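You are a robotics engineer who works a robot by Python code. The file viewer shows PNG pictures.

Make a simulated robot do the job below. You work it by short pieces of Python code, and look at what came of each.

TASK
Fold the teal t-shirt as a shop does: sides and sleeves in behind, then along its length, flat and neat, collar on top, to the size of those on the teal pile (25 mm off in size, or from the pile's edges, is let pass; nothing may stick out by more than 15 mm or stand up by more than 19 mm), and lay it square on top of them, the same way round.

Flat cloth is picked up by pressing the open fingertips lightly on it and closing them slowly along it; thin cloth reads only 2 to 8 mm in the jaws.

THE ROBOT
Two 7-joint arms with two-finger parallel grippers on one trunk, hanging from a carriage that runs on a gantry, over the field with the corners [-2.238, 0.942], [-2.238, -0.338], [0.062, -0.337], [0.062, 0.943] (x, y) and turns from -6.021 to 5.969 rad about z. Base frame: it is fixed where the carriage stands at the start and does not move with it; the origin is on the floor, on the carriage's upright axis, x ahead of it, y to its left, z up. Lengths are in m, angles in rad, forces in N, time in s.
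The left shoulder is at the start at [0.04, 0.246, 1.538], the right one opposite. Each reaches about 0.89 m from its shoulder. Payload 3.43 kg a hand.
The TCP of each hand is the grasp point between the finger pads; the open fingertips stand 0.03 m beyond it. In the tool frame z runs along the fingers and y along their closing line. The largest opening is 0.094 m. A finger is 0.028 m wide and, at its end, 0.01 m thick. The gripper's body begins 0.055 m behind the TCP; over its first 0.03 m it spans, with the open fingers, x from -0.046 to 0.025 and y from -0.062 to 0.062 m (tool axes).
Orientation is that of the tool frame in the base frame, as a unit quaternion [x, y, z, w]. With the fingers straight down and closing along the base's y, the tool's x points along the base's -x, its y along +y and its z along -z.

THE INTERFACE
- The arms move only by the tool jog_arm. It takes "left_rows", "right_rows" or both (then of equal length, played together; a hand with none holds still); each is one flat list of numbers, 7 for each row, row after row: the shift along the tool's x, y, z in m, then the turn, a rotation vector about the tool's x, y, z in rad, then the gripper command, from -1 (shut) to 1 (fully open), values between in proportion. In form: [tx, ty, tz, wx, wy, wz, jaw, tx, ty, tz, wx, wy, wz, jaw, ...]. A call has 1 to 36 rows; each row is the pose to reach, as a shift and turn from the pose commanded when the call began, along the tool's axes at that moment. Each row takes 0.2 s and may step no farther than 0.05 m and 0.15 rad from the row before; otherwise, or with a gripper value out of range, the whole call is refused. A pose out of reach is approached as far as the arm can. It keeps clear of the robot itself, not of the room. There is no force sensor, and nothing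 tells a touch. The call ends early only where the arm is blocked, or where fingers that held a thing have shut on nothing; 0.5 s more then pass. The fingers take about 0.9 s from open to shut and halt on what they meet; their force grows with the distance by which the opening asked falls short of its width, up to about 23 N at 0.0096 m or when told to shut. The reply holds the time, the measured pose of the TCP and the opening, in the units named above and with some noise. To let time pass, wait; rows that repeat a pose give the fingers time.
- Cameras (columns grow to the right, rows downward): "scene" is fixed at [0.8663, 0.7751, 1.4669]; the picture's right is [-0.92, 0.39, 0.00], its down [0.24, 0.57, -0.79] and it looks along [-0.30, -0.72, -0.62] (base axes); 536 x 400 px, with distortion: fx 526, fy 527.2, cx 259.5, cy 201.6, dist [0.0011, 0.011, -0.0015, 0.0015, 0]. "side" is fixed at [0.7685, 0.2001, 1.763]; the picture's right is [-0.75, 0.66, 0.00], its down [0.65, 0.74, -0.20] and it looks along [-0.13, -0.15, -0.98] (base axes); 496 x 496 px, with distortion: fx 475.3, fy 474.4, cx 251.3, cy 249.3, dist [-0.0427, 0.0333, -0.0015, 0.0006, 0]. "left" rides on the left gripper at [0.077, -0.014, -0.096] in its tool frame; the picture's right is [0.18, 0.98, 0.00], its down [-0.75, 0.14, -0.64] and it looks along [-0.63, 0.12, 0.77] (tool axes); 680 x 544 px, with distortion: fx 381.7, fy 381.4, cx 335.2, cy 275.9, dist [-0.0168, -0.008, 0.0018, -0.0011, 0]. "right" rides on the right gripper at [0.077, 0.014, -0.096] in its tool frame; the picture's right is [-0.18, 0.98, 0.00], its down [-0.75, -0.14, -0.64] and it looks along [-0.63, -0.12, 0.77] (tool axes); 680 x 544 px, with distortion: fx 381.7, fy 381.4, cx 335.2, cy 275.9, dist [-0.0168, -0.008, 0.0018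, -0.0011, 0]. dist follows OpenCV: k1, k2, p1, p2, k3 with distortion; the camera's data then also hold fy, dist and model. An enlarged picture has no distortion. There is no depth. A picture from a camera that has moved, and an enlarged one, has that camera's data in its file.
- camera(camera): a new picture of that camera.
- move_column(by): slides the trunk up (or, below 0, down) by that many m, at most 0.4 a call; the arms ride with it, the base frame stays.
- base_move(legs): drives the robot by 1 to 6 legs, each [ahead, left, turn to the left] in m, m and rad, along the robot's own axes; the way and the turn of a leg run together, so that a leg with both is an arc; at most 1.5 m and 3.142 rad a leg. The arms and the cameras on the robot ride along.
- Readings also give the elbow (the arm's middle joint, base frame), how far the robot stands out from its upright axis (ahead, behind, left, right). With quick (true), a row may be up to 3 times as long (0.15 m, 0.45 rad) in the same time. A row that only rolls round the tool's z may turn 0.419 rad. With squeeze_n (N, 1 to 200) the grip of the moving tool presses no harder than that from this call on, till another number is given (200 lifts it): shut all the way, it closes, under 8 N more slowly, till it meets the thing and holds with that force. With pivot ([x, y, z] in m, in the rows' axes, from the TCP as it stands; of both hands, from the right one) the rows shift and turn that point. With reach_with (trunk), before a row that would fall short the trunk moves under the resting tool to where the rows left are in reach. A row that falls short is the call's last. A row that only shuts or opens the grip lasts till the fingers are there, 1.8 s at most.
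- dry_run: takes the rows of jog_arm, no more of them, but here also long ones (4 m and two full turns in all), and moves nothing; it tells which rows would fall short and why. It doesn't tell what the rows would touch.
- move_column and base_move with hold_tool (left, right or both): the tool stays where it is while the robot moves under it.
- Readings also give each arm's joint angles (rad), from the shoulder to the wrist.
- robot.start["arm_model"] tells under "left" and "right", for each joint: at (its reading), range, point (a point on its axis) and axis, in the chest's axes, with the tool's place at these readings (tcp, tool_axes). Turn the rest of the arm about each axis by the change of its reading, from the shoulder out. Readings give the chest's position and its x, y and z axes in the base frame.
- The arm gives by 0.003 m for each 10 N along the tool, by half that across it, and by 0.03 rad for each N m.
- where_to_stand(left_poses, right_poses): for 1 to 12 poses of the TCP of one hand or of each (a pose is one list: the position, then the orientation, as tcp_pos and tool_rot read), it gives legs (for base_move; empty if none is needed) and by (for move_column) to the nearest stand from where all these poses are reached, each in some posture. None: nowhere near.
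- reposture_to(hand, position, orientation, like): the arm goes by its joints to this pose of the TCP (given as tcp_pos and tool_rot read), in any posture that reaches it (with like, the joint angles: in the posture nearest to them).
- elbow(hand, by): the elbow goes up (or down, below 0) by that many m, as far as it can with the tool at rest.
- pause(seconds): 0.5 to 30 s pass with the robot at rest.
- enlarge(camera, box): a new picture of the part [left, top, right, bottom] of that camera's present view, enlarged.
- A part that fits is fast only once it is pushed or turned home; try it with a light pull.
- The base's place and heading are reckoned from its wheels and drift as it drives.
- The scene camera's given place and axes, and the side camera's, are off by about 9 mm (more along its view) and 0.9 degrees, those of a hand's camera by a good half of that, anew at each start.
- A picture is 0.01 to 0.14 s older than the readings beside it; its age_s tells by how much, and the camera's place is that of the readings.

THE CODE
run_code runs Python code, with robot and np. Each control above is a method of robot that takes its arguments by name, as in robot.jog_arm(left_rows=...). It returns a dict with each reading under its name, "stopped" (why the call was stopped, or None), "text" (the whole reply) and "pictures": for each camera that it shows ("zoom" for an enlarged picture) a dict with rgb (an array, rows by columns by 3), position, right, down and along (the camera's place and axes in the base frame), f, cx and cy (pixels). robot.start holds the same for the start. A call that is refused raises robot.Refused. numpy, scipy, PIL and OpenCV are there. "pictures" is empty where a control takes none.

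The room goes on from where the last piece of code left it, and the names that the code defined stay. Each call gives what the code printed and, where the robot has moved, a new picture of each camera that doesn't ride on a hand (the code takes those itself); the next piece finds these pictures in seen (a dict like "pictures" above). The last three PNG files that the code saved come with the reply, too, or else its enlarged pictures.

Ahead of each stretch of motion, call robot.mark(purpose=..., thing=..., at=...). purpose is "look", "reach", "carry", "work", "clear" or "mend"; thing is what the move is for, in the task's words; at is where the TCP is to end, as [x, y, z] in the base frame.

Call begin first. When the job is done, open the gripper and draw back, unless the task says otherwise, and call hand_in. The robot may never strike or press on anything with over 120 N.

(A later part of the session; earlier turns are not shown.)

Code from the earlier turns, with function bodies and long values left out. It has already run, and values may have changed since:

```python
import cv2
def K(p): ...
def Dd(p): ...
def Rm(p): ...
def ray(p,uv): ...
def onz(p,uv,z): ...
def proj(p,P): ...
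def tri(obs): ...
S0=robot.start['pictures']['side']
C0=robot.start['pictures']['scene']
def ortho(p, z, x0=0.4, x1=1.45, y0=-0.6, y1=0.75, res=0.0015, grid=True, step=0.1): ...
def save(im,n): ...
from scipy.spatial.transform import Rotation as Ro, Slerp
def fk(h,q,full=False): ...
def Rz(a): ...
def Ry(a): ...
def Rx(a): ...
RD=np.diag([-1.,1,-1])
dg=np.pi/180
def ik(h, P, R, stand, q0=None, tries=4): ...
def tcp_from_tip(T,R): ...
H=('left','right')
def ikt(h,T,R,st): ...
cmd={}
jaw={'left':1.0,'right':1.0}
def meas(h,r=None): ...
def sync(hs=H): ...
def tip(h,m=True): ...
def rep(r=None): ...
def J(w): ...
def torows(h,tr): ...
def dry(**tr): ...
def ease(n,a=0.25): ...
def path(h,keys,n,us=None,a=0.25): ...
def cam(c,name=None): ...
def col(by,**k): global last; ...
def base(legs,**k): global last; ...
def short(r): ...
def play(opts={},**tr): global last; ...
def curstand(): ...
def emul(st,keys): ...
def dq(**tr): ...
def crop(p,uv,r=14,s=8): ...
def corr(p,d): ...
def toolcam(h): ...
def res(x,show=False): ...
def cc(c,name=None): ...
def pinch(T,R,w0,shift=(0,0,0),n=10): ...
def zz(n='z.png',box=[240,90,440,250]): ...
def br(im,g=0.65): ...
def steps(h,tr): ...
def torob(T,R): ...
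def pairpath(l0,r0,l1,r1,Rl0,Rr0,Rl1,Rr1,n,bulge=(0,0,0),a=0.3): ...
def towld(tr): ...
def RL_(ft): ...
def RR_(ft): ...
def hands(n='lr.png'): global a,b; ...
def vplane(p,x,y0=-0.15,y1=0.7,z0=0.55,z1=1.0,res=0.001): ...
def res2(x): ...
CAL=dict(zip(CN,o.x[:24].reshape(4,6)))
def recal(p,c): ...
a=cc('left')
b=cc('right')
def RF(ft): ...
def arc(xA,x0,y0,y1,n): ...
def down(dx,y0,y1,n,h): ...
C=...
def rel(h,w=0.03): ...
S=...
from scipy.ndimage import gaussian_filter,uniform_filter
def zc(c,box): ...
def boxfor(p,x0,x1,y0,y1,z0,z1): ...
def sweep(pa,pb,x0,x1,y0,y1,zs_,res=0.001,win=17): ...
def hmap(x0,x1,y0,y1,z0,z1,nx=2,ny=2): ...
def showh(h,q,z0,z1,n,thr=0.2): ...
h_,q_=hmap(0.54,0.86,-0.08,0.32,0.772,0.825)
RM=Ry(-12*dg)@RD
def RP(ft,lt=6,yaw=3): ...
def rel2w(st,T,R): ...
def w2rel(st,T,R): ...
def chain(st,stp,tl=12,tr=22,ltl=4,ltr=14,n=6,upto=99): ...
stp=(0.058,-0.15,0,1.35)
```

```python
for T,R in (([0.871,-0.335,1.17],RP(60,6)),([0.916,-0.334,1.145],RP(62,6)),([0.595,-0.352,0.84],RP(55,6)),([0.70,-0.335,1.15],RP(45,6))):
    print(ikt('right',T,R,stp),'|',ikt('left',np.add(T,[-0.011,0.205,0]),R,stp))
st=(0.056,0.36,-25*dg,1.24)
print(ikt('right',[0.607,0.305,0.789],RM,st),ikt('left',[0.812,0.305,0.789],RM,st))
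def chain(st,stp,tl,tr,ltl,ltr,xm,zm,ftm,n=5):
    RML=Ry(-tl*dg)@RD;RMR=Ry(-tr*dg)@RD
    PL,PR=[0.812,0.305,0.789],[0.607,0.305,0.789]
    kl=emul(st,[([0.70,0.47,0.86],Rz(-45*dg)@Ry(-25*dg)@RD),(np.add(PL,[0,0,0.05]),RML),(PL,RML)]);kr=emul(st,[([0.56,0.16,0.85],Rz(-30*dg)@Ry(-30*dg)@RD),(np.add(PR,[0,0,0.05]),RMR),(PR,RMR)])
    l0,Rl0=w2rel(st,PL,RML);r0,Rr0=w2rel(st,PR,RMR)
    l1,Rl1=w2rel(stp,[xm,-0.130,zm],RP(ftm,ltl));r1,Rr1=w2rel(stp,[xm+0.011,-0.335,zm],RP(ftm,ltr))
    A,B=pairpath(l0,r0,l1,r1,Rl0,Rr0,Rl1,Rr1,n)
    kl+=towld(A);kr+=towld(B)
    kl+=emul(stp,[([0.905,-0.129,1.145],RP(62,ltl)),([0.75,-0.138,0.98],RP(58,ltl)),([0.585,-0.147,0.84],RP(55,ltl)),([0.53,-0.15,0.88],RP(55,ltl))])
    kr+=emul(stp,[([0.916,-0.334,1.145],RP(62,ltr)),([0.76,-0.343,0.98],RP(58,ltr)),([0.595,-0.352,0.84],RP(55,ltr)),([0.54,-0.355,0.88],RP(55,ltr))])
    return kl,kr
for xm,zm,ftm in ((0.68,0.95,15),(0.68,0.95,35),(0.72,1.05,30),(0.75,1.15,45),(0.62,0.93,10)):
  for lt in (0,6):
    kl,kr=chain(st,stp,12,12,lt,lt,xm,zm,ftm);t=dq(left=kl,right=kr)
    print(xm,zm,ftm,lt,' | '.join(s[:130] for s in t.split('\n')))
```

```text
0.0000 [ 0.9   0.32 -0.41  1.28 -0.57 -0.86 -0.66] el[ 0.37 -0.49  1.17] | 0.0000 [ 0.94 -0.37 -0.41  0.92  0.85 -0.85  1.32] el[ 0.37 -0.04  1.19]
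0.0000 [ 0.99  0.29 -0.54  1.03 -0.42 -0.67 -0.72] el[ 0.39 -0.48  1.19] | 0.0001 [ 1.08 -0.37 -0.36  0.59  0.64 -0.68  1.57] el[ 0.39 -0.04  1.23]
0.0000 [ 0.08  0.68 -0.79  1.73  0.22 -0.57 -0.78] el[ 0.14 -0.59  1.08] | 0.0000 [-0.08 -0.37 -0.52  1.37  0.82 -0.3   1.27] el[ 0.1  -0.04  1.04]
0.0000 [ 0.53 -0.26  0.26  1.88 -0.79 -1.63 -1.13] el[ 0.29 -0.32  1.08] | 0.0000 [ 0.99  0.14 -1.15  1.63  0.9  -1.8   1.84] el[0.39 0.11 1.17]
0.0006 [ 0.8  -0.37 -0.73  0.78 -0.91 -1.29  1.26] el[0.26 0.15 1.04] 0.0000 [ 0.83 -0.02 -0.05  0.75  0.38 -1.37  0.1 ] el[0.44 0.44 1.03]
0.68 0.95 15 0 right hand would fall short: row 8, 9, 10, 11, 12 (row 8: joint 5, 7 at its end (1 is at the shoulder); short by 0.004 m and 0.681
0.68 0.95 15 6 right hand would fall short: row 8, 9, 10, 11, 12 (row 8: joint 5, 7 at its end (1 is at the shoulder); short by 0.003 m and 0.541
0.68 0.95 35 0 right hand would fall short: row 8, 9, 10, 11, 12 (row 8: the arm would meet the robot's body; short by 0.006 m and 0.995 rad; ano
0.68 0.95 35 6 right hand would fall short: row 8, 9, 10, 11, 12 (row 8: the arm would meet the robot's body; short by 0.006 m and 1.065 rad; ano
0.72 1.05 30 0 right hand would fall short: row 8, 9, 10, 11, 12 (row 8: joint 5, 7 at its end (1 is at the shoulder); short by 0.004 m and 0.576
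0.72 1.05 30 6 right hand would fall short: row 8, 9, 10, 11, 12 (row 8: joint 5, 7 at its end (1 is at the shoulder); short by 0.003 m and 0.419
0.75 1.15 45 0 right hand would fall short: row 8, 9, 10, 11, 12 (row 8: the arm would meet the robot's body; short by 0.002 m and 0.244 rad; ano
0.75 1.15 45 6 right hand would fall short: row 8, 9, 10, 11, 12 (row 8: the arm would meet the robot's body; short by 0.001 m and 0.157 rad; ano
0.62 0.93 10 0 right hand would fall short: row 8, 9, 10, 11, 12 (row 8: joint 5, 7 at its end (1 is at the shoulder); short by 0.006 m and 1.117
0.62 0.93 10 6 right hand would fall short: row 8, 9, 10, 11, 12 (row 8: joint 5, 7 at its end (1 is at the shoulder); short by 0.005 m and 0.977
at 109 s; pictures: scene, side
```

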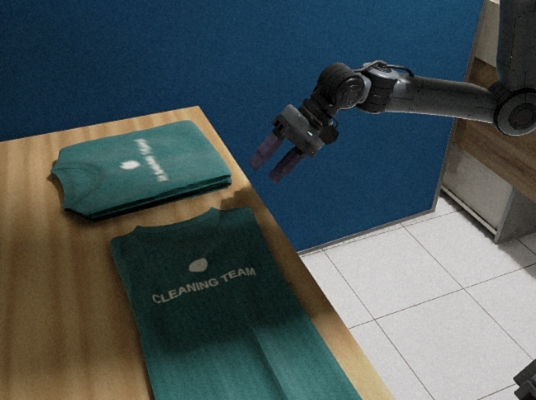

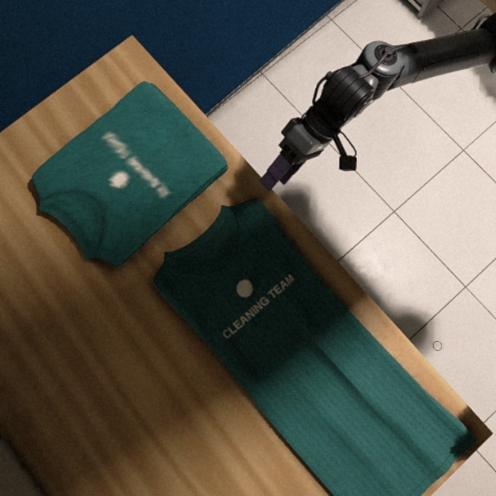

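```python
def torows(h,tr):
    P0,R0=cmd[h];out=[];prev=np.zeros(3)
    for T,R,j in tr:
        P=tcp_from_tip(T,R);v=Ro.from_matrix(R0.T@R).as_rotvec();n=np.linalg.norm(v)
        if n>1:
            v2=v*(1-2*np.pi/n)
            if np.linalg.norm(v2-prev)<np.linalg.norm(v-prev): v=v2
        prev=v;out+=list(R0.T@(P-P0))+list(v)+[j]
    return [float(v) for v in out]
for st in [(0.056,0.36,-25*dg,1.24),(0.056,0.291,-22*dg,1.24)]:
 for tr in (12,18):
  for xm,zm,ftm in ((0.72,1.05,30),(0.80,1.17,55)):
    kl,kr=chain(st,stp,12,tr,4,tr-8,xm,zm,ftm);t=dq(left=kl,right=kr)
    print(np.round(st,2),tr,xm,zm,ftm,' | '.join(s[:130] for s in t.split('\n')))
```

```text
[ 0.06  0.36 -0.44  1.24] 12 0.72 1.05 30 every row is in reach
[ 0.06  0.36 -0.44  1.24] 12 0.8 1.17 55 every row is in reach
[ 0.06  0.36 -0.44  1.24] 18 0.72 1.05 30 every row is in reach
[ 0.06  0.36 -0.44  1.24] 18 0.8 1.17 55 every row is in reach
[ 0.06  0.29 -0.38  1.24] 12 0.72 1.05 30 right hand would fall short: row 2, 3 (row 2: the arm would meet the robot's body; short by 0.034 m and 0.14 rad; another posture 
[ 0.06  0.29 -0.38  1.24] 12 0.8 1.17 55 right hand would fall short: row 2, 3 (row 2: the arm would meet the robot's body; short by 0.034 m and 0.14 rad; another posture 
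[ 0.06  0.29 -0.38  1.24] 18 0.72 1.05 30 every row is in reach
[ 0.06  0.29 -0.38  1.24] 18 0.8 1.17 55 every row is in reach
at 109 s; pictures: scene, side
```

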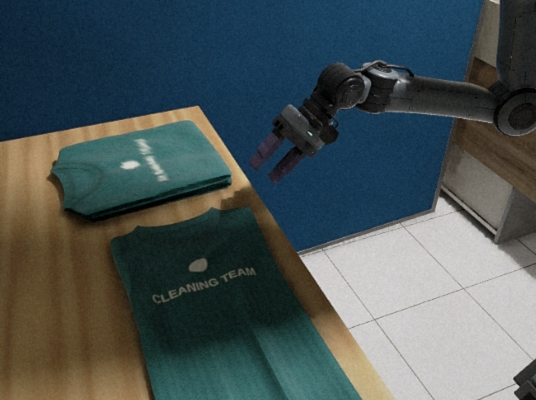

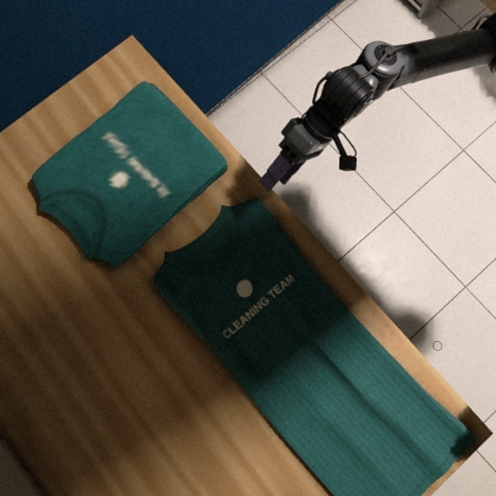

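```python
robot.mark(purpose='reach',thing='middle line of the teal t-shirt',at=[0.806,0.305,0.87])
base([[-0.013,0.07,-25*dg+0.006]]);rep()
RM=Ry(-13*dg)@RD
Ls=path('left',[([0.72,0.42,0.905],Rz(-50*dg)@Ry(-28*dg)@RD,J(0.065)),([0.812,0.305,0.905],RM,J(0.07))],18)
Rs=path('right',[([0.53,0.14,0.90],Rz(-45*dg)@Ry(-30*dg)@RD,J(0.065)),([0.607,0.305,0.905],RM,J(0.07))],18)
t=dq(left=Ls,right=Rs);print(t,steps('left',Ls),steps('right',Rs))
```

```text
base None
t 111.1 stopped None base [0.0585, 0.3628, -0.431] chest [0.058, 0.3625, 1.3032] out [0.51, 0.1, 0.42, 0.35]
  left tip [0.6163 0.4539 0.8763] err [0. 0. 0.] rot err [0. 0. 0.] w 0.0508 q [-0.272, -0.155, 0.386, 2.131, -0.49, -1.011, -1.464] el [0.123, 0.559, 0.971]
  right tip [ 0.3707 -0.1106  0.8766] err [0. 0. 0.] rot err [0. 0. 0.] w 0.0482 q [-0.248, -0.155, 0.337, 2.108, -0.44, -1.028, 1.648] el [-0.039, 0.183, 0.97]
every row is in reach (np.float64(0.021), 0.206) (np.float64(0.0348), 0.156)
at 111 s; pictures: scene, side
```

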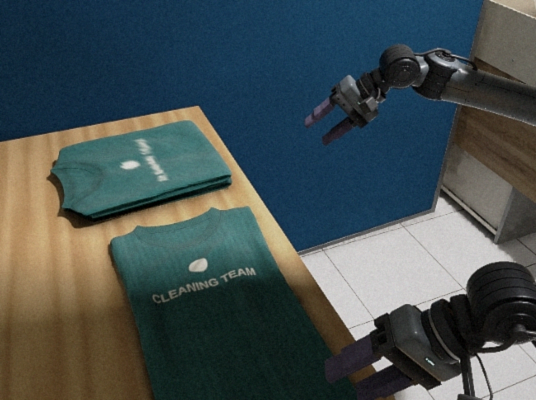

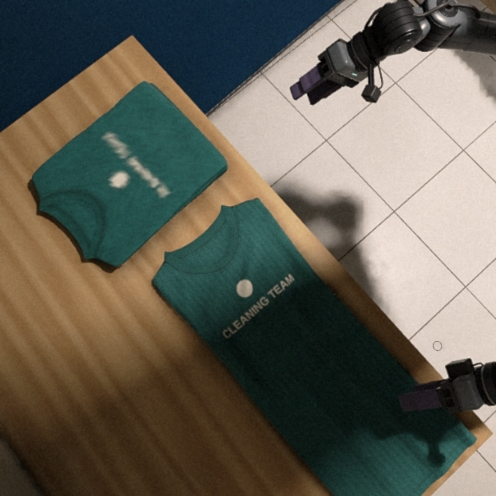

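```python
def midR(h,Rend,s): return Slerp([0,1],Ro.from_matrix([cmd[h][1],Rend]))(s).as_matrix()
Ls=path('left',[([0.73,0.41,0.90],midR('left',RM,0.5),J(0.065)),([0.812,0.305,0.905],RM,J(0.07))],20,us=[0.5,1],a=0.2)
Rs=path('right',[([0.52,0.10,0.90],midR('right',RM,0.5),J(0.065)),([0.607,0.305,0.905],RM,J(0.07))],20,us=[0.5,1],a=0.2)
cs=curstand();st=(cs[0],cs[1],cs[2],1.24)
t=dq(left=Ls+emul(st,[([0.812,0.305,0.786],RM)]),right=Rs+emul(st,[([0.607,0.305,0.786],RM)]));print(t,steps('left',Ls),steps('right',Rs))
if t.startswith('every'):
    if play(left=Ls,right=Rs):
        col(-0.063)
    rep();hands()
    save(np.hstack([br(ortho(p,0.787,0.50,0.92,0.12,0.48,0.0007,step=0.02)) for p in (a,b)]),'o1.png')
```

```text
every row is in reach (np.float64(0.0177), 0.121) (np.float64(0.0316), 0.121)
col None
t 118.9 stopped None base [0.0586, 0.3629, -0.431] chest [0.0585, 0.3626, 1.2406] out [0.74, 0.09, 0.31, 0.32]
  left tip [0.8128 0.3052 0.8426] err [0. 0. 0.] rot err [0. 0. 0.] w 0.0688 q [0.798, 0.03, -0.108, 0.946, 0.175, -1.539, 0.319] el [0.44, 0.465, 1.026]
  right tip [0.6087 0.3047 0.843 ] err [0. 0. 0.] rot err [0. 0. 0.] w 0.0691 q [0.878, -0.384, -0.668, 0.819, -1.246, -1.335, 1.576] el [0.281, 0.148, 1.064]
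at 119 s; pictures: scene, side, lr.png, o1.png
```

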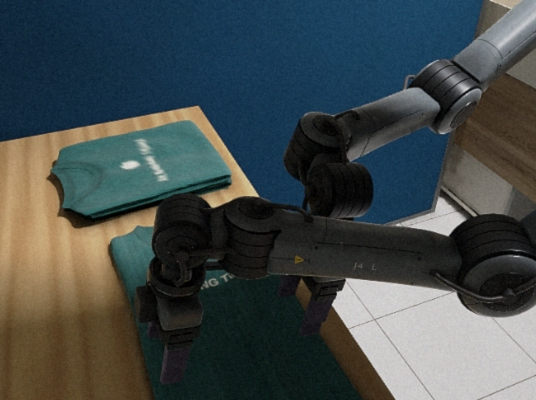

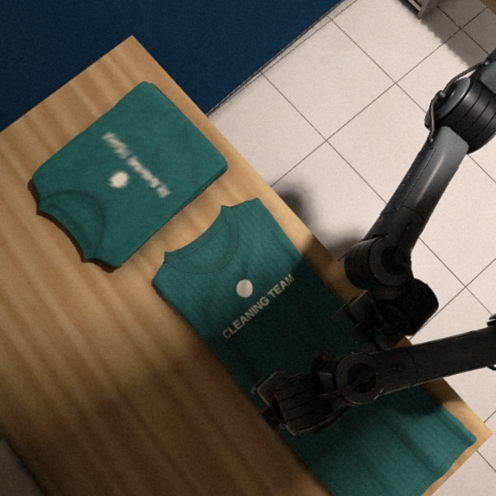

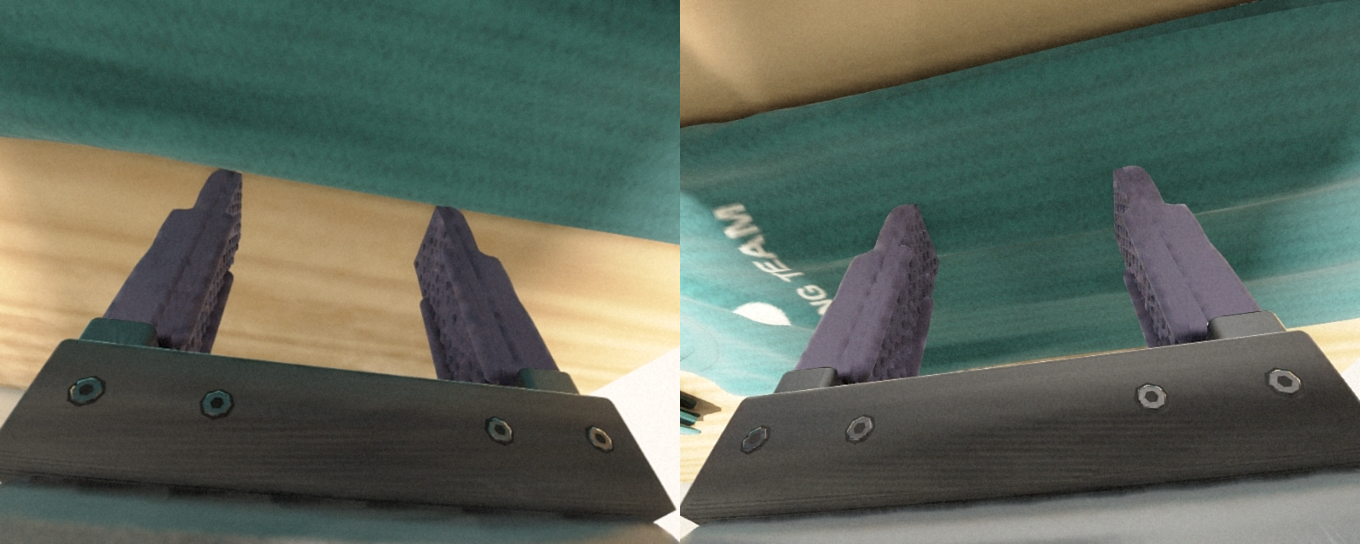

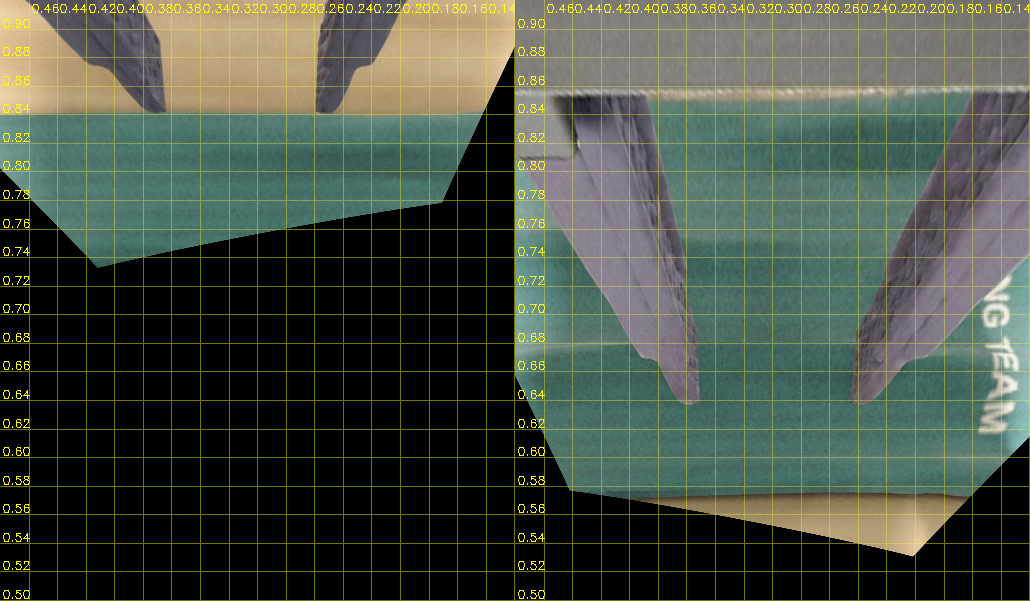

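```python
robot.mark(purpose='reach',thing='middle line of the teal t-shirt',at=[0.803,0.305,0.815])
jaw['left']=jaw['right']=J(0.07)
Ls=path('left',[([0.810,0.305,0.786],RM,J(0.07))],6);Rs=path('right',[([0.607,0.305,0.786],RM,J(0.07))],6)
t=dq(left=Ls,right=Rs);print(t)
if t.startswith('every'):
    play(left=Ls,right=Rs);rep();hands()
```

```text
every row is in reach
t 120.6 stopped None base [0.0585, 0.3629, -0.433] chest [0.0586, 0.3626, 1.2408] out [0.74, 0.09, 0.31, 0.32]
  left tip [0.81   0.3042 0.7874] err [ 0.  -0.7  1.4] rot err [-0.002  0.002 -0.004] w 0.0688 q [0.782, 0.014, -0.094, 0.819, 0.164, -1.395, 0.328] el [0.435, 0.462, 1.022]
  right tip [0.6061 0.305  0.7877] err [-0.8  0.   1.8] rot err [-0.     0.004  0.002] w 0.0691 q [0.85, -0.342, -0.822, 0.768, -1.038, -1.194, 1.449] el [0.273, 0.141, 1.051]
at 121 s; pictures: scene, side, lr.png
```

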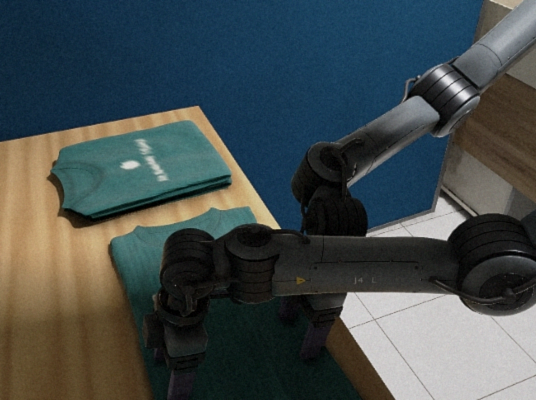

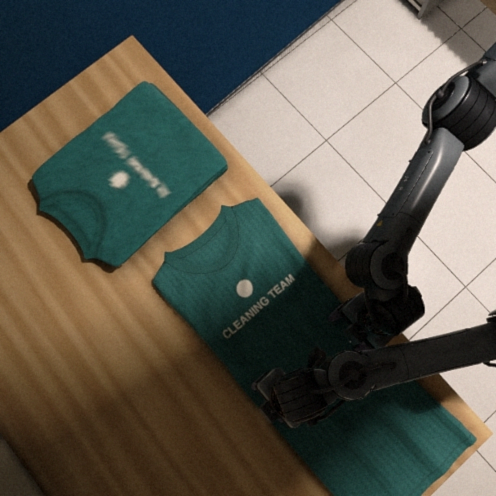

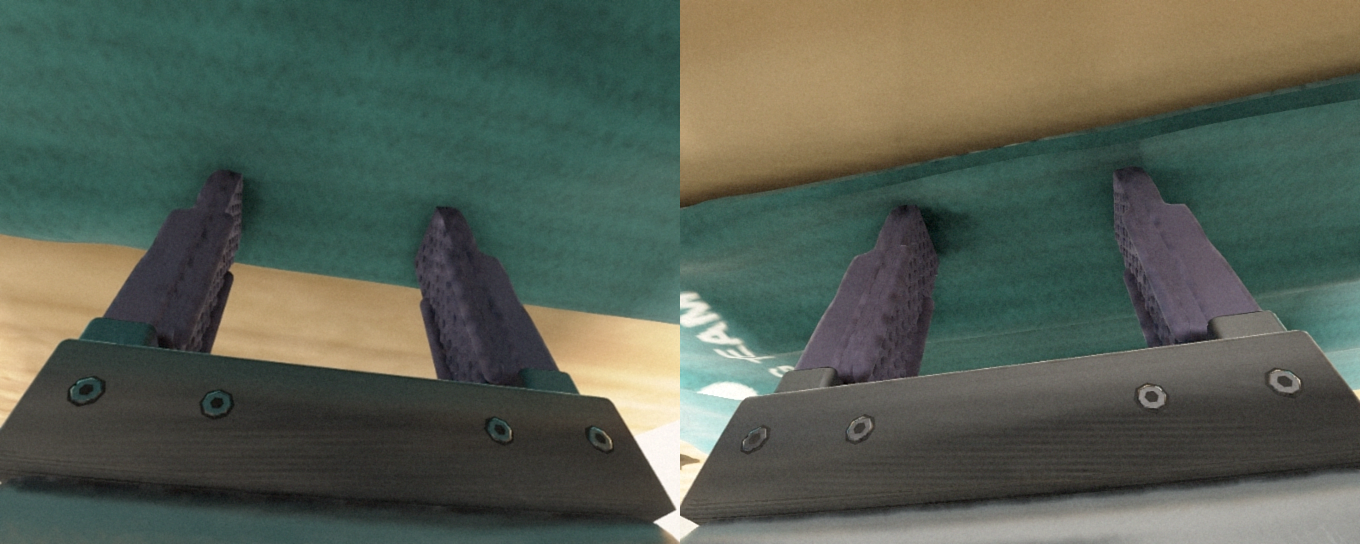

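```python
robot.mark(purpose='work',thing='pinch the middle line of the teal t-shirt',at=[0.803,0.305,0.815])
play(left=pinch([0.810,0.305,0.7850],RM,0.07,(0.002,0,0),n=12)[1:],right=pinch([0.607,0.305,0.7852],RM,0.07,(-0.002,0,0),n=12)[1:]);rep();hands();zz(box=[190,60,490,300])
S=cc('side');save(br(ortho(S,0.788,0.48,0.95,-0.15,0.68,0.0008,step=0.05),0.5),'o1.png')
```

```text
t 126.0 stopped None base [0.0586, 0.3629, -0.433] chest [0.0591, 0.3625, 1.2406] out [0.74, 0.09, 0.31, 0.32]
  left tip [0.8138 0.3038 0.7879] err [ 1.5 -1.2  2.9] rot err [-0.001 -0.008  0.008] w 0.0101 q [0.791, 0.014, -0.099, 0.803, 0.171, -1.384, 0.335] el [0.437, 0.461, 1.024]
  right tip [0.6063 0.3046 0.7888] err [ 1.3 -0.5  3.6] rot err [ 0.004  0.002 -0.002] w 0.0086 q [0.845, -0.339, -0.815, 0.778, -1.044, -1.199, 1.452] el [0.272, 0.14, 1.049]
at 127 s; pictures: scene, side, lr.png, z.png, o1.png
```

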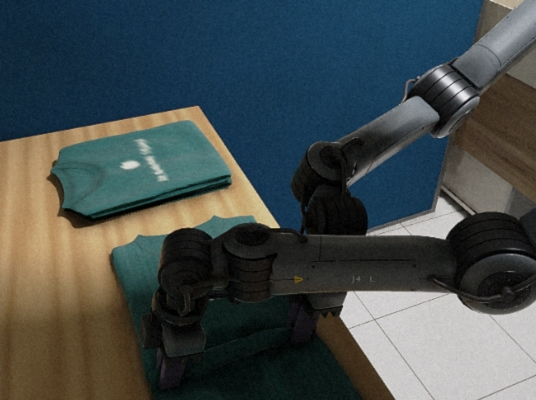

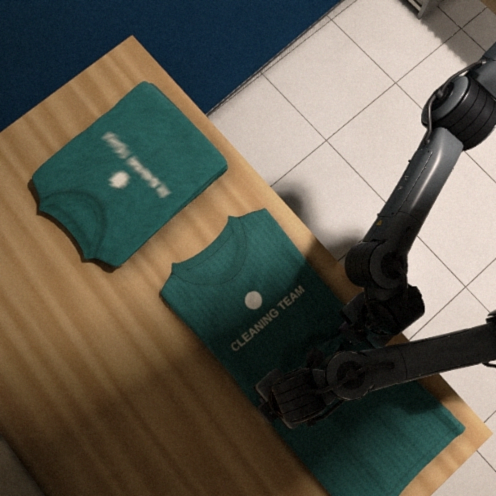

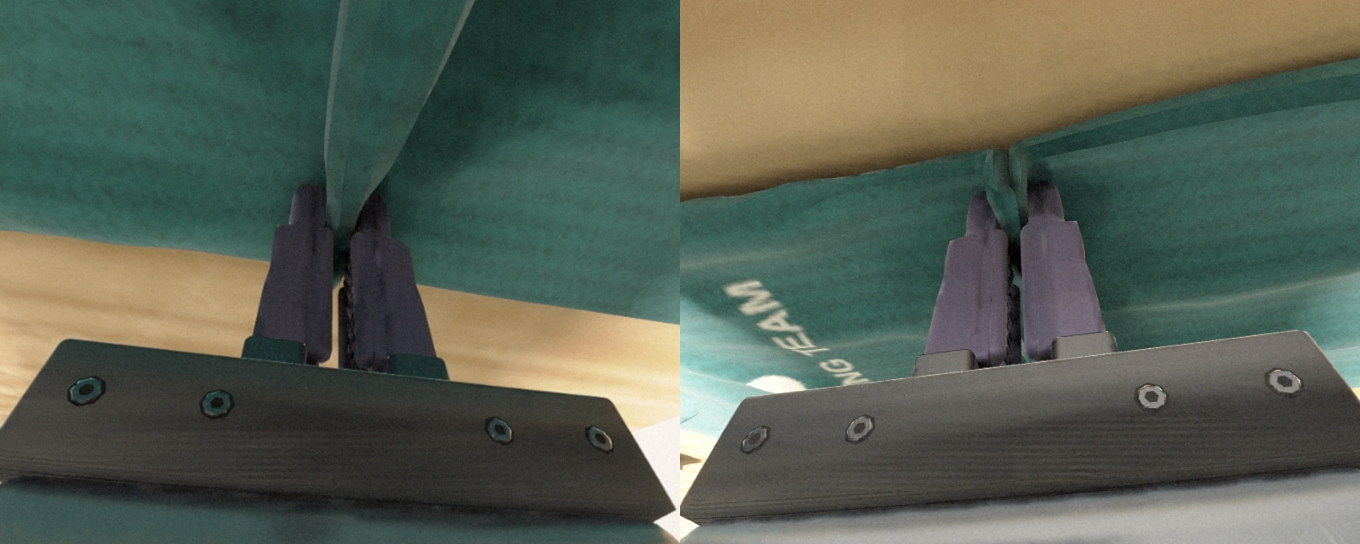

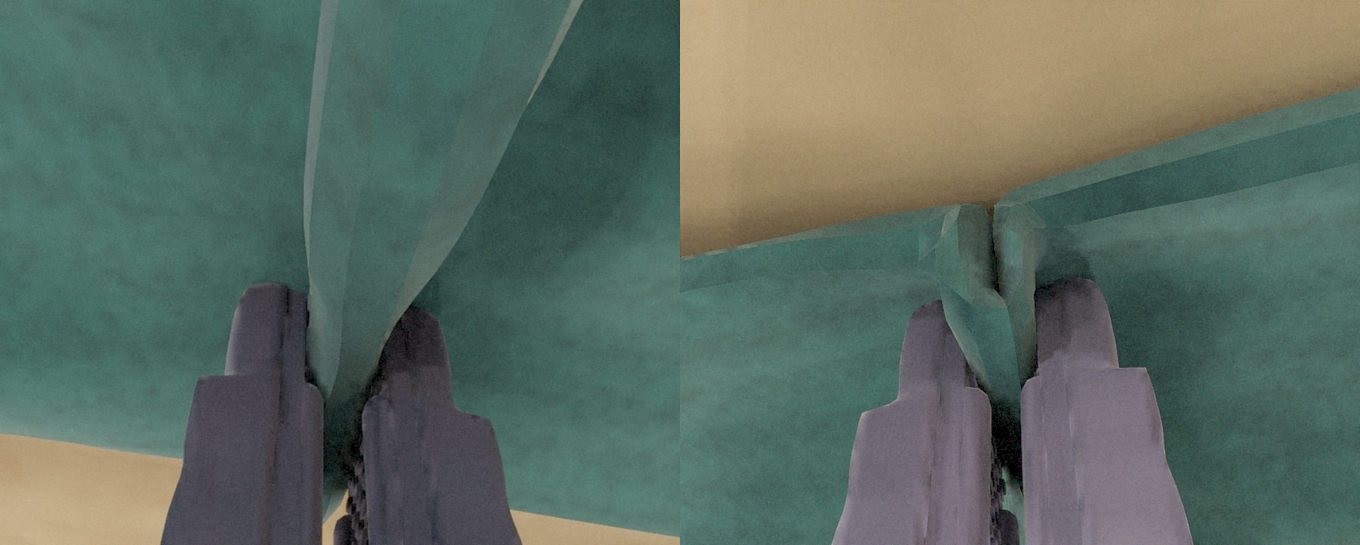

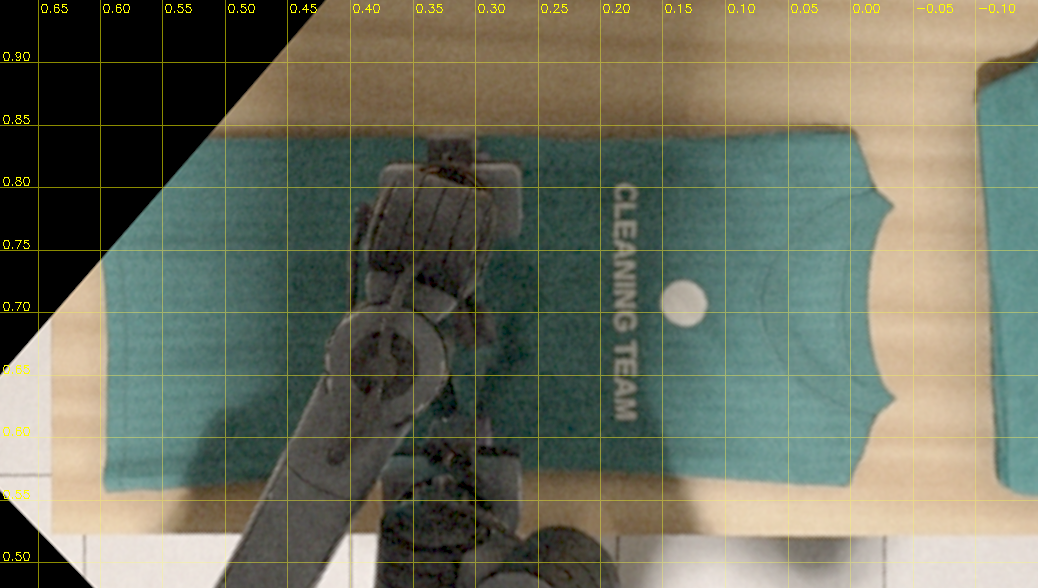

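```python
robot.mark(purpose='work',thing='fold the teal t-shirt along its length',at=[0.803,0.305,1.18])
col(0.37);rep();hands()
C=cc('scene');save(br(cv2.resize(C['rgb'],None,fx=2,fy=2,interpolation=cv2.INTER_CUBIC),0.55),'c.png')
S=cc('side');save(br(cv2.resize(S['rgb'],None,fx=2,fy=2,interpolation=cv2.INTER_CUBIC),0.55),'s.png')
```

```text
col None
t 132.3 stopped None base [0.0586, 0.3629, -0.433] chest [0.0581, 0.3626, 1.6106] out [0.74, 0.09, 0.31, 0.32]
  left tip [0.8112 0.3045 1.1535] err [0. 0. 0.] rot err [0. 0. 0.] w 0.009 q [0.787, 0.014, -0.098, 0.799, 0.161, -1.379, 0.344] el [0.436, 0.461, 1.394]
  right tip [0.6035 0.3048 1.1532] err [0. 0. 0.] rot err [0. 0. 0.] w 0.0076 q [0.846, -0.337, -0.829, 0.768, -1.038, -1.183, 1.454] el [0.272, 0.14, 1.42]
at 133 s; pictures: scene, side, lr.png, c.png, s.png
```

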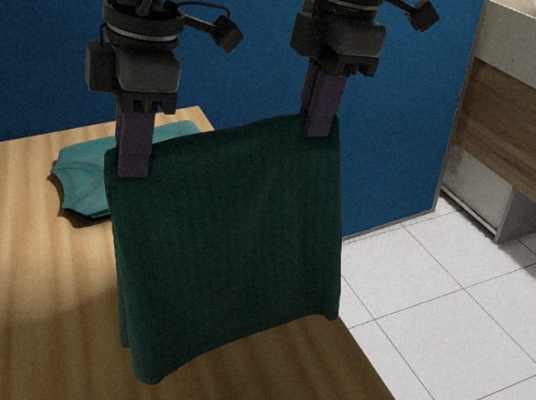

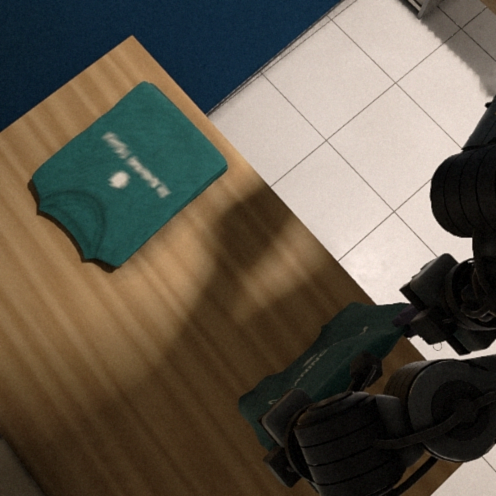

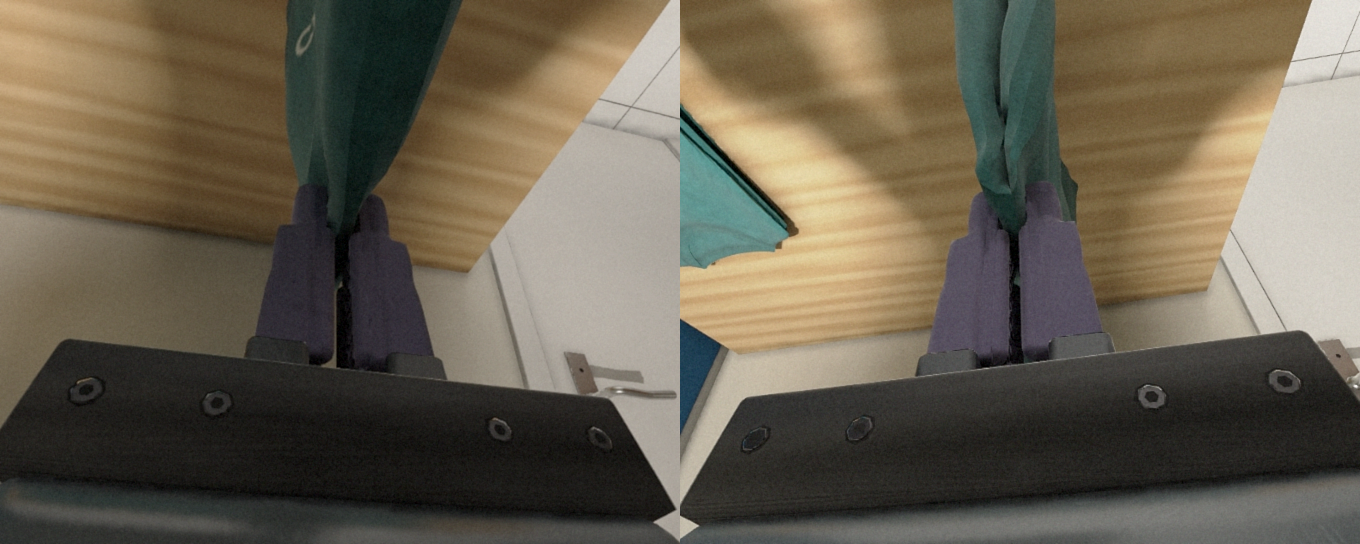

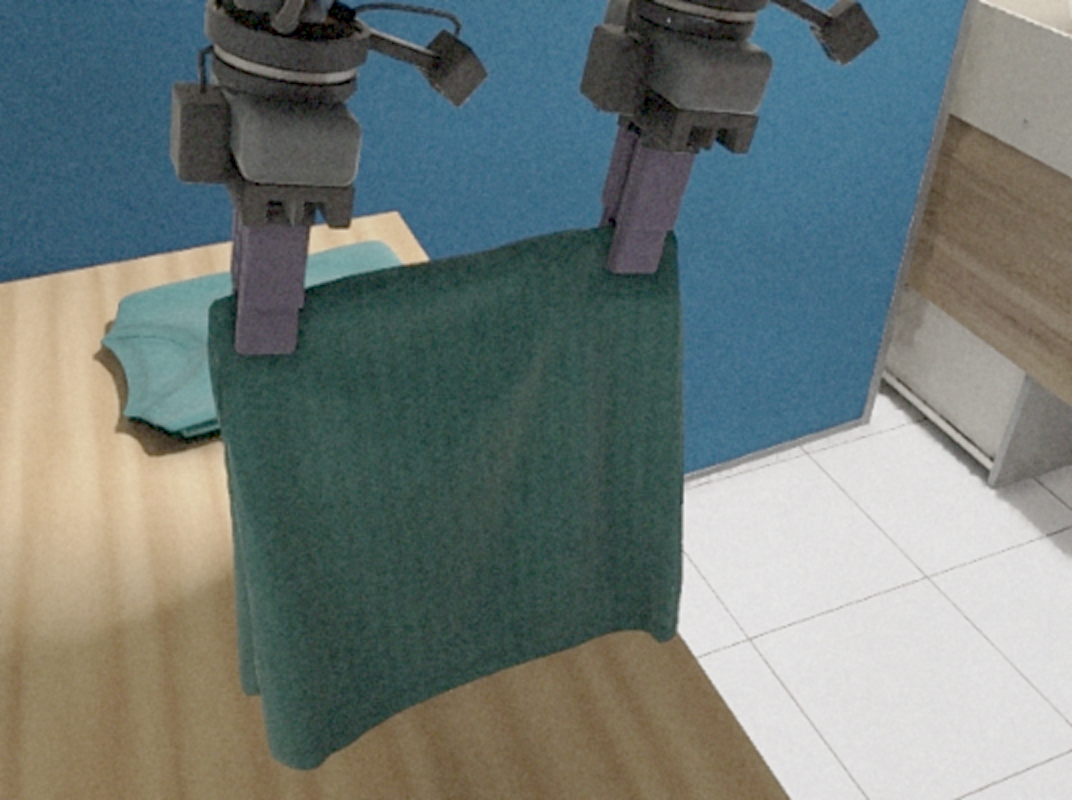

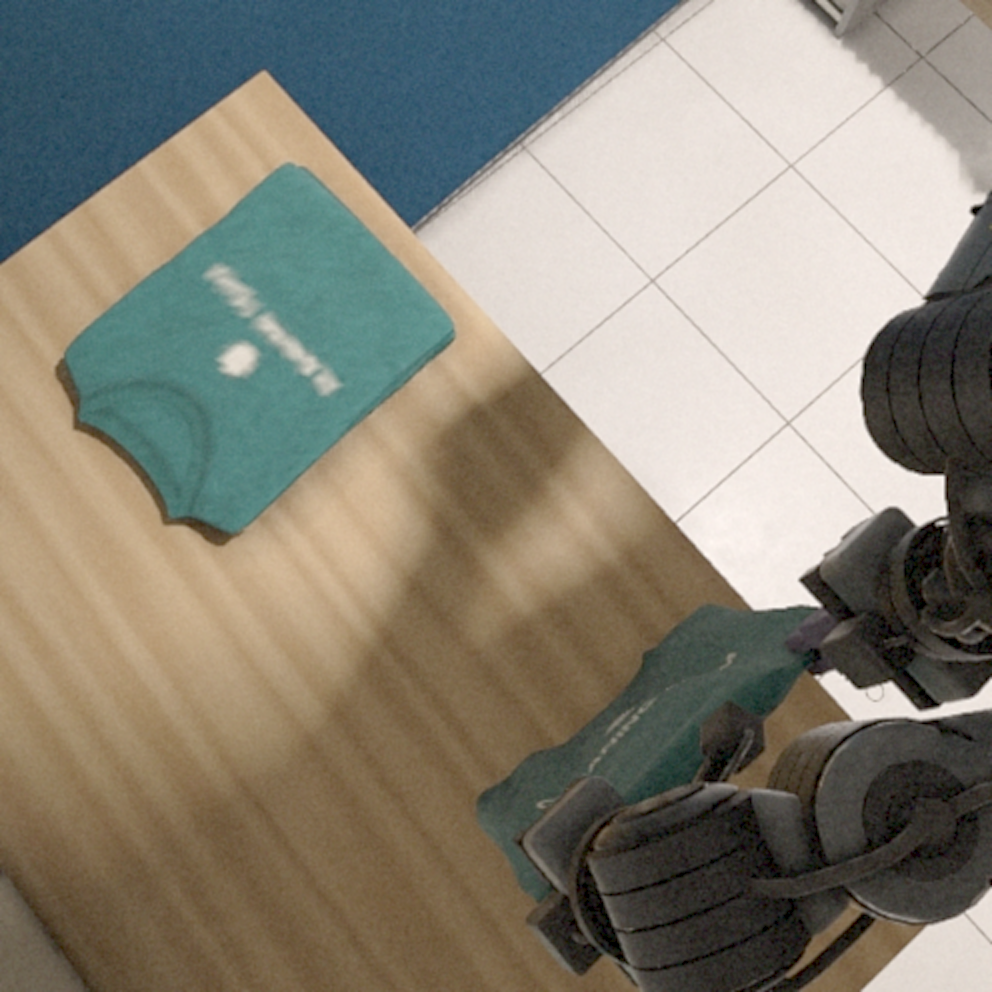

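```python
cs=curstand()
l0,Rl0=w2rel(cs,tip('left'),meas('left')[1]);r0,Rr0=w2rel(cs,tip('right'),meas('right')[1])
DG=0.210
def pair(xc,yc,z,yaw=3,D=None):
    D=D or DG;d=Rz(yaw*dg)@[0,D/2,0];c=np.array([xc,yc,z]);return c+d,c-d
l1,r1=pair(0.70,-0.088,-0.41)
Ls,Rs=pairpath(l0,r0,l1,r1,Rl0,Rr0,RP(35,7),RP(35,7),28)
Ls,Rs=towld(Ls),towld(Rs)
stp=(0.058,-0.15,0,1.36)
ex=[pair(0.758,-0.238,1.20)+(35,),pair(0.91,-0.231,1.15)+(62,),pair(0.75,-0.24,0.98)+(58,),pair(0.59,-0.249,0.84)+(55,)]
t=dq(left=Ls+emul(stp,[(e[0],RP(e[2],7)) for e in ex]),right=Rs+emul(stp,[(e[1],RP(e[2],7)) for e in ex]));print(t,steps('left',Ls),steps('right',Rs))
if t.startswith('every'):
    robot.mark(purpose='carry',thing='folded teal t-shirt to the teal pile',at=[0.75,-0.135,1.22])
    play(left=Ls,right=Rs);rep();hands()
```

```text
every row is in reach (np.float64(0.0139), 0.062) (np.float64(0.0206), 0.062)
t 139.6 stopped None base [0.0586, 0.3629, -0.433] chest [0.0581, 0.3627, 1.6102] out [0.72, 0.09, 0.32, 0.49]
  left tip [0.6947 0.0877 1.2004] err [-0.9  1.2 -0.2] rot err [ 0.006  0.001 -0.006] w 0.0086 q [0.682, -0.253, -0.623, 0.948, 0.747, -1.157, 1.574] el [0.358, 0.383, 1.375]
  right tip [ 0.6191 -0.1082  1.2041] err [1.5 0.4 3.4] rot err [-0.008 -0.001  0.004] w 0.0072 q [1.025, 0.576, -1.154, 1.246, -0.799, -0.539, 0.113] el [0.163, -0.134, 1.465]
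at 140 s; pictures: scene, side, lr.png
```

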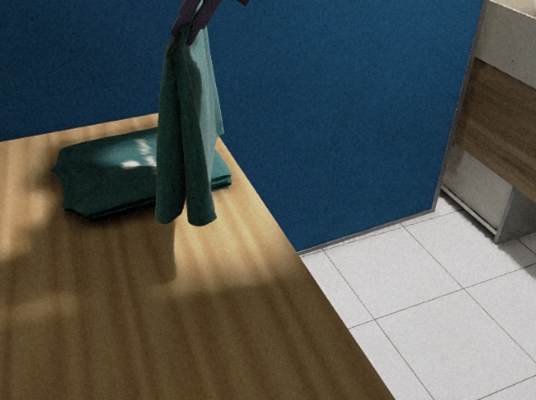

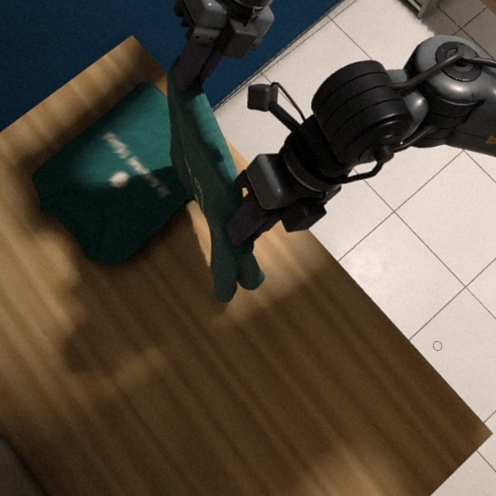

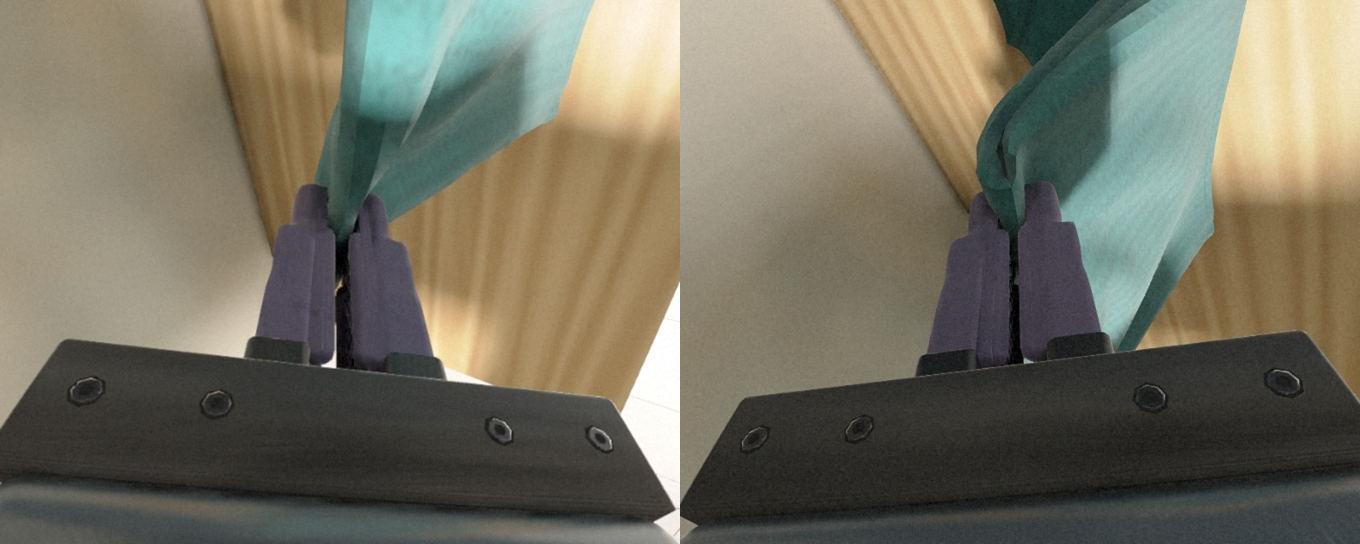

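```python
robot.mark(purpose='carry',thing='folded teal t-shirt to the teal pile',at=[0.75,-0.343,1.22])
last=robot.elbow(hand='right',by=-0.13);print(last['text'][-600:]);sync();rep()
```

```text
idth: 0.0086
left_joint angles: [0.682, -0.253, -0.623, 0.948, 0.747, -1.155, 1.574]
left_elbow: [0.358, 0.383, 1.376]
right_tcp_pos: [0.6016, -0.1048, 1.2281]
right_tool_rot: [-0.55, 0.777, -0.218, 0.216]
right_grip_width: 0.0072
right_joint angles: [0.552, 0.155, -0.134, 1.274, -0.665, -1.08, -0.859]
right_elbow: [0.155, -0.006, 1.341]
trunk travel left (down, up): [-0.763, 0.018]
robot x, y, heading: [0.0585, 0.3629, -0.433]
stands out: [0.72, 0.09, 0.32, 0.36]
chest position: [0.0581, 0.3625, 1.6105]
chest axes: [[0.9081, -0.4187, -0.0001], [0.4187, 0.9081, -0.0001], [0.0001, 0.0001, 1.0]]
t 142.1 stopped None base [0.0585, 0.3629, -0.433] chest [0.0581, 0.3625, 1.6105] out [0.72, 0.09, 0.32, 0.36]
  left tip [0.6948 0.0874 1.2006] err [0. 0. 0.] rot err [0. 0. 0.] w 0.0086 q [0.682, -0.253, -0.623, 0.948, 0.747, -1.155, 1.574] el [0.358, 0.383, 1.376]
  right tip [ 0.6189 -0.1078  1.2037] err [0. 0. 0.] rot err [0. 0. 0.] w 0.0072 q [0.552, 0.155, -0.134, 1.274, -0.665, -1.08, -0.859] el [0.155, -0.006, 1.341]
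at 142 s; pictures: scene, side
```

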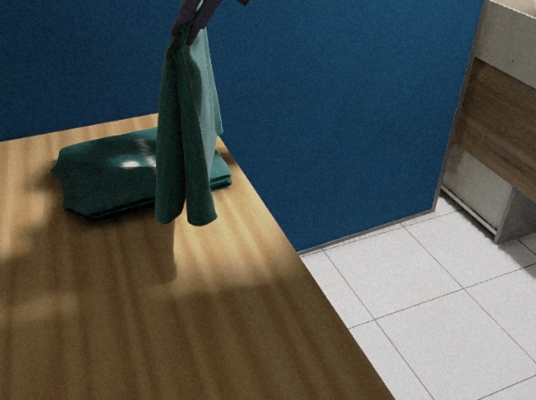

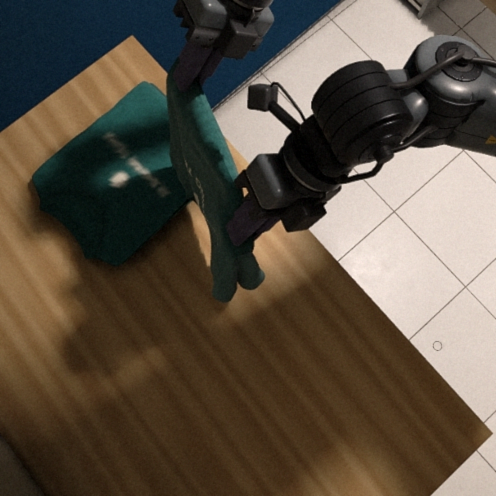

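```python
cs=curstand();dth=-cs[2];v=Rz(-(cs[2]+dth/2))@np.array([0.056-cs[0],-0.14-cs[1],0])/np.sinc(dth/2/np.pi);print(v)
robot.mark(purpose='carry',thing='folded teal t-shirt to the teal pile',at=[0.745,-0.335,1.225])
base([[float(v[0]),float(v[1]),float(dth)]]);rep()
hands()
```

```text
[ 0.10672416 -0.4950789   0.        ]
base None
t 145.4 stopped None base [0.0561, -0.1343, -0.004] chest [0.056, -0.1389, 1.6105] out [0.72, 0.09, 0.32, 0.36]
  left tip [ 0.7498 -0.124   1.2011] err [0. 0. 0.] rot err [0. 0. 0.] w 0.0086 q [0.684, -0.255, -0.621, 0.944, 0.745, -1.155, 1.574] el [0.32, 0.004, 1.376]
  right tip [ 0.7617 -0.3327  1.2044] err [0. 0. 0.] rot err [0. 0. 0.] w 0.0072 q [0.552, 0.157, -0.136, 1.278, -0.667, -1.08, -0.855] el [0.297, -0.435, 1.341]
at 146 s; pictures: scene, side, lr.png
```

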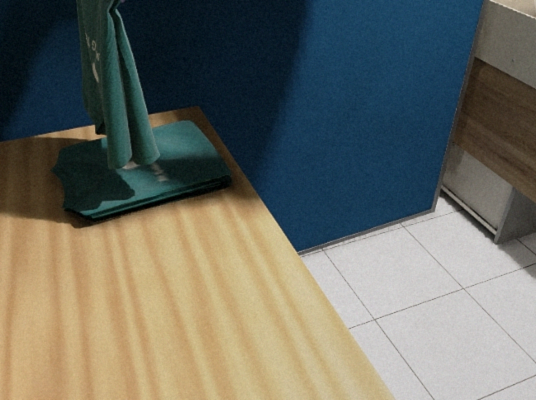

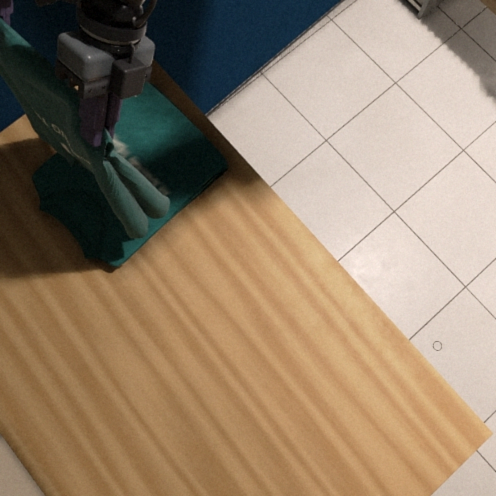

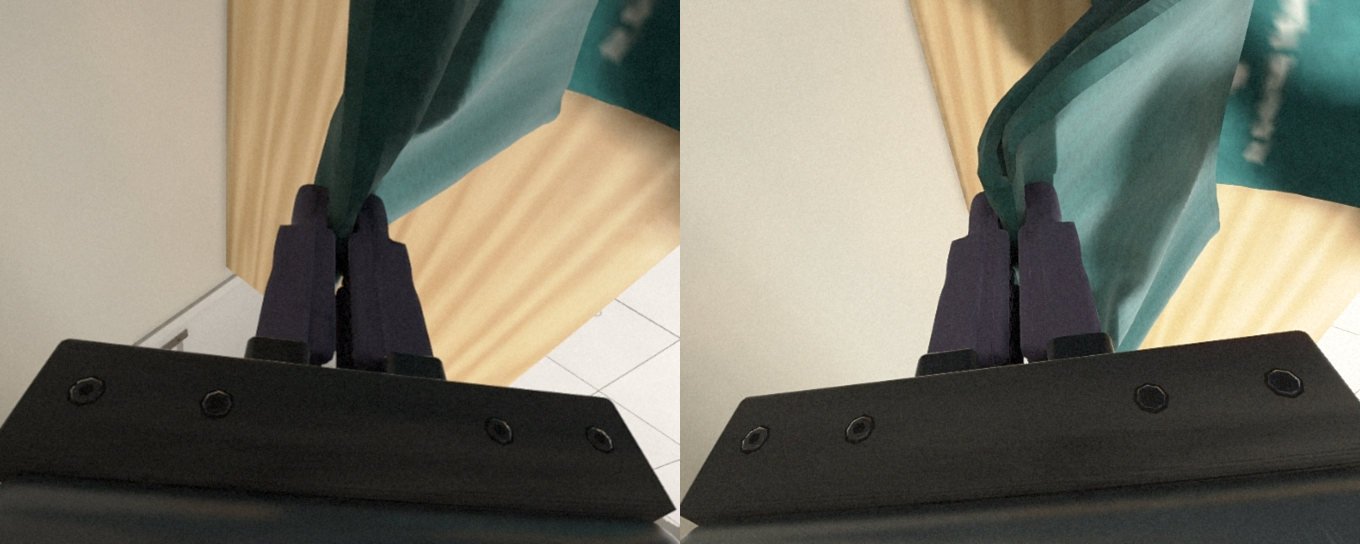

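```python
col(-0.13,hold_tool='both');rep()
if last['stands out'][3]<0.385:
    col(-0.12,hold_tool='both');rep()
S=cc('side');C=cc('scene')
zS=zc('side',[0,20,260,280]);zC=zc('scene',[30,0,270,240])
save(br(cv2.resize(zS['rgb'],None,fx=2,fy=2),0.5),'s.png');save(br(cv2.resize(zC['rgb'],None,fx=2,fy=2),0.5),'c.png')
print(zS['rgb'].shape,zC['rgb'].shape)
for h in H:
    P,R=meas(h);T=tip(h);w=last[h+'_grip_width']/2+0.008
    print(h,(proj(zS,[T+R[:,0]*sx*0.014-R[:,1]*w for sx in(-1,1)])*2).round(0).tolist())
```

```text
col None
t 149.3 stopped None base [0.0561, -0.1346, -0.004] chest [0.056, -0.1392, 1.4815] out [0.72, 0.09, 0.31, 0.34]
  left tip [ 0.7497 -0.1245  1.2015] err [0. 0. 0.] rot err [0. 0. 0.] w 0.0086 q [0.866, -0.168, -0.792, 1.134, 0.934, -1.529, 1.475] el [0.362, 0.028, 1.284]
  right tip [ 0.7618 -0.3326  1.2057] err [0. 0. 0.] rot err [0. 0. 0.] w 0.0072 q [0.696, -0.042, 0.178, 1.407, -1.002, -1.461, -0.791] el [0.336, -0.377, 1.241]
col None
t 151.9 stopped None base [0.0561, -0.1346, -0.004] chest [0.0562, -0.1392, 1.3606] out [0.72, 0.09, 0.31, 0.33]
  left tip [ 0.7501 -0.1243  1.2021] err [0. 0. 0.] rot err [0. 0. 0.] w 0.0086 q [1.105, -0.12, -0.869, 1.178, 0.955, -1.819, 1.471] el [0.404, 0.042, 1.229]
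  right tip [ 0.7616 -0.3327  1.2048] err [0. 0. 0.] rot err [0. 0. 0.] w 0.0072 q [0.925, -0.25, 0.428, 1.442, -1.031, -1.812, -0.935] el [0.378, -0.315, 1.184]
(496, 496, 3) (396, 536, 3)
left [[367.0, 487.0], [312.0, 437.0]]
right [[-28.0, 70.0], [-77.0, 26.0]]
at 152 s; pictures: scene, side, s.png, c.png
```

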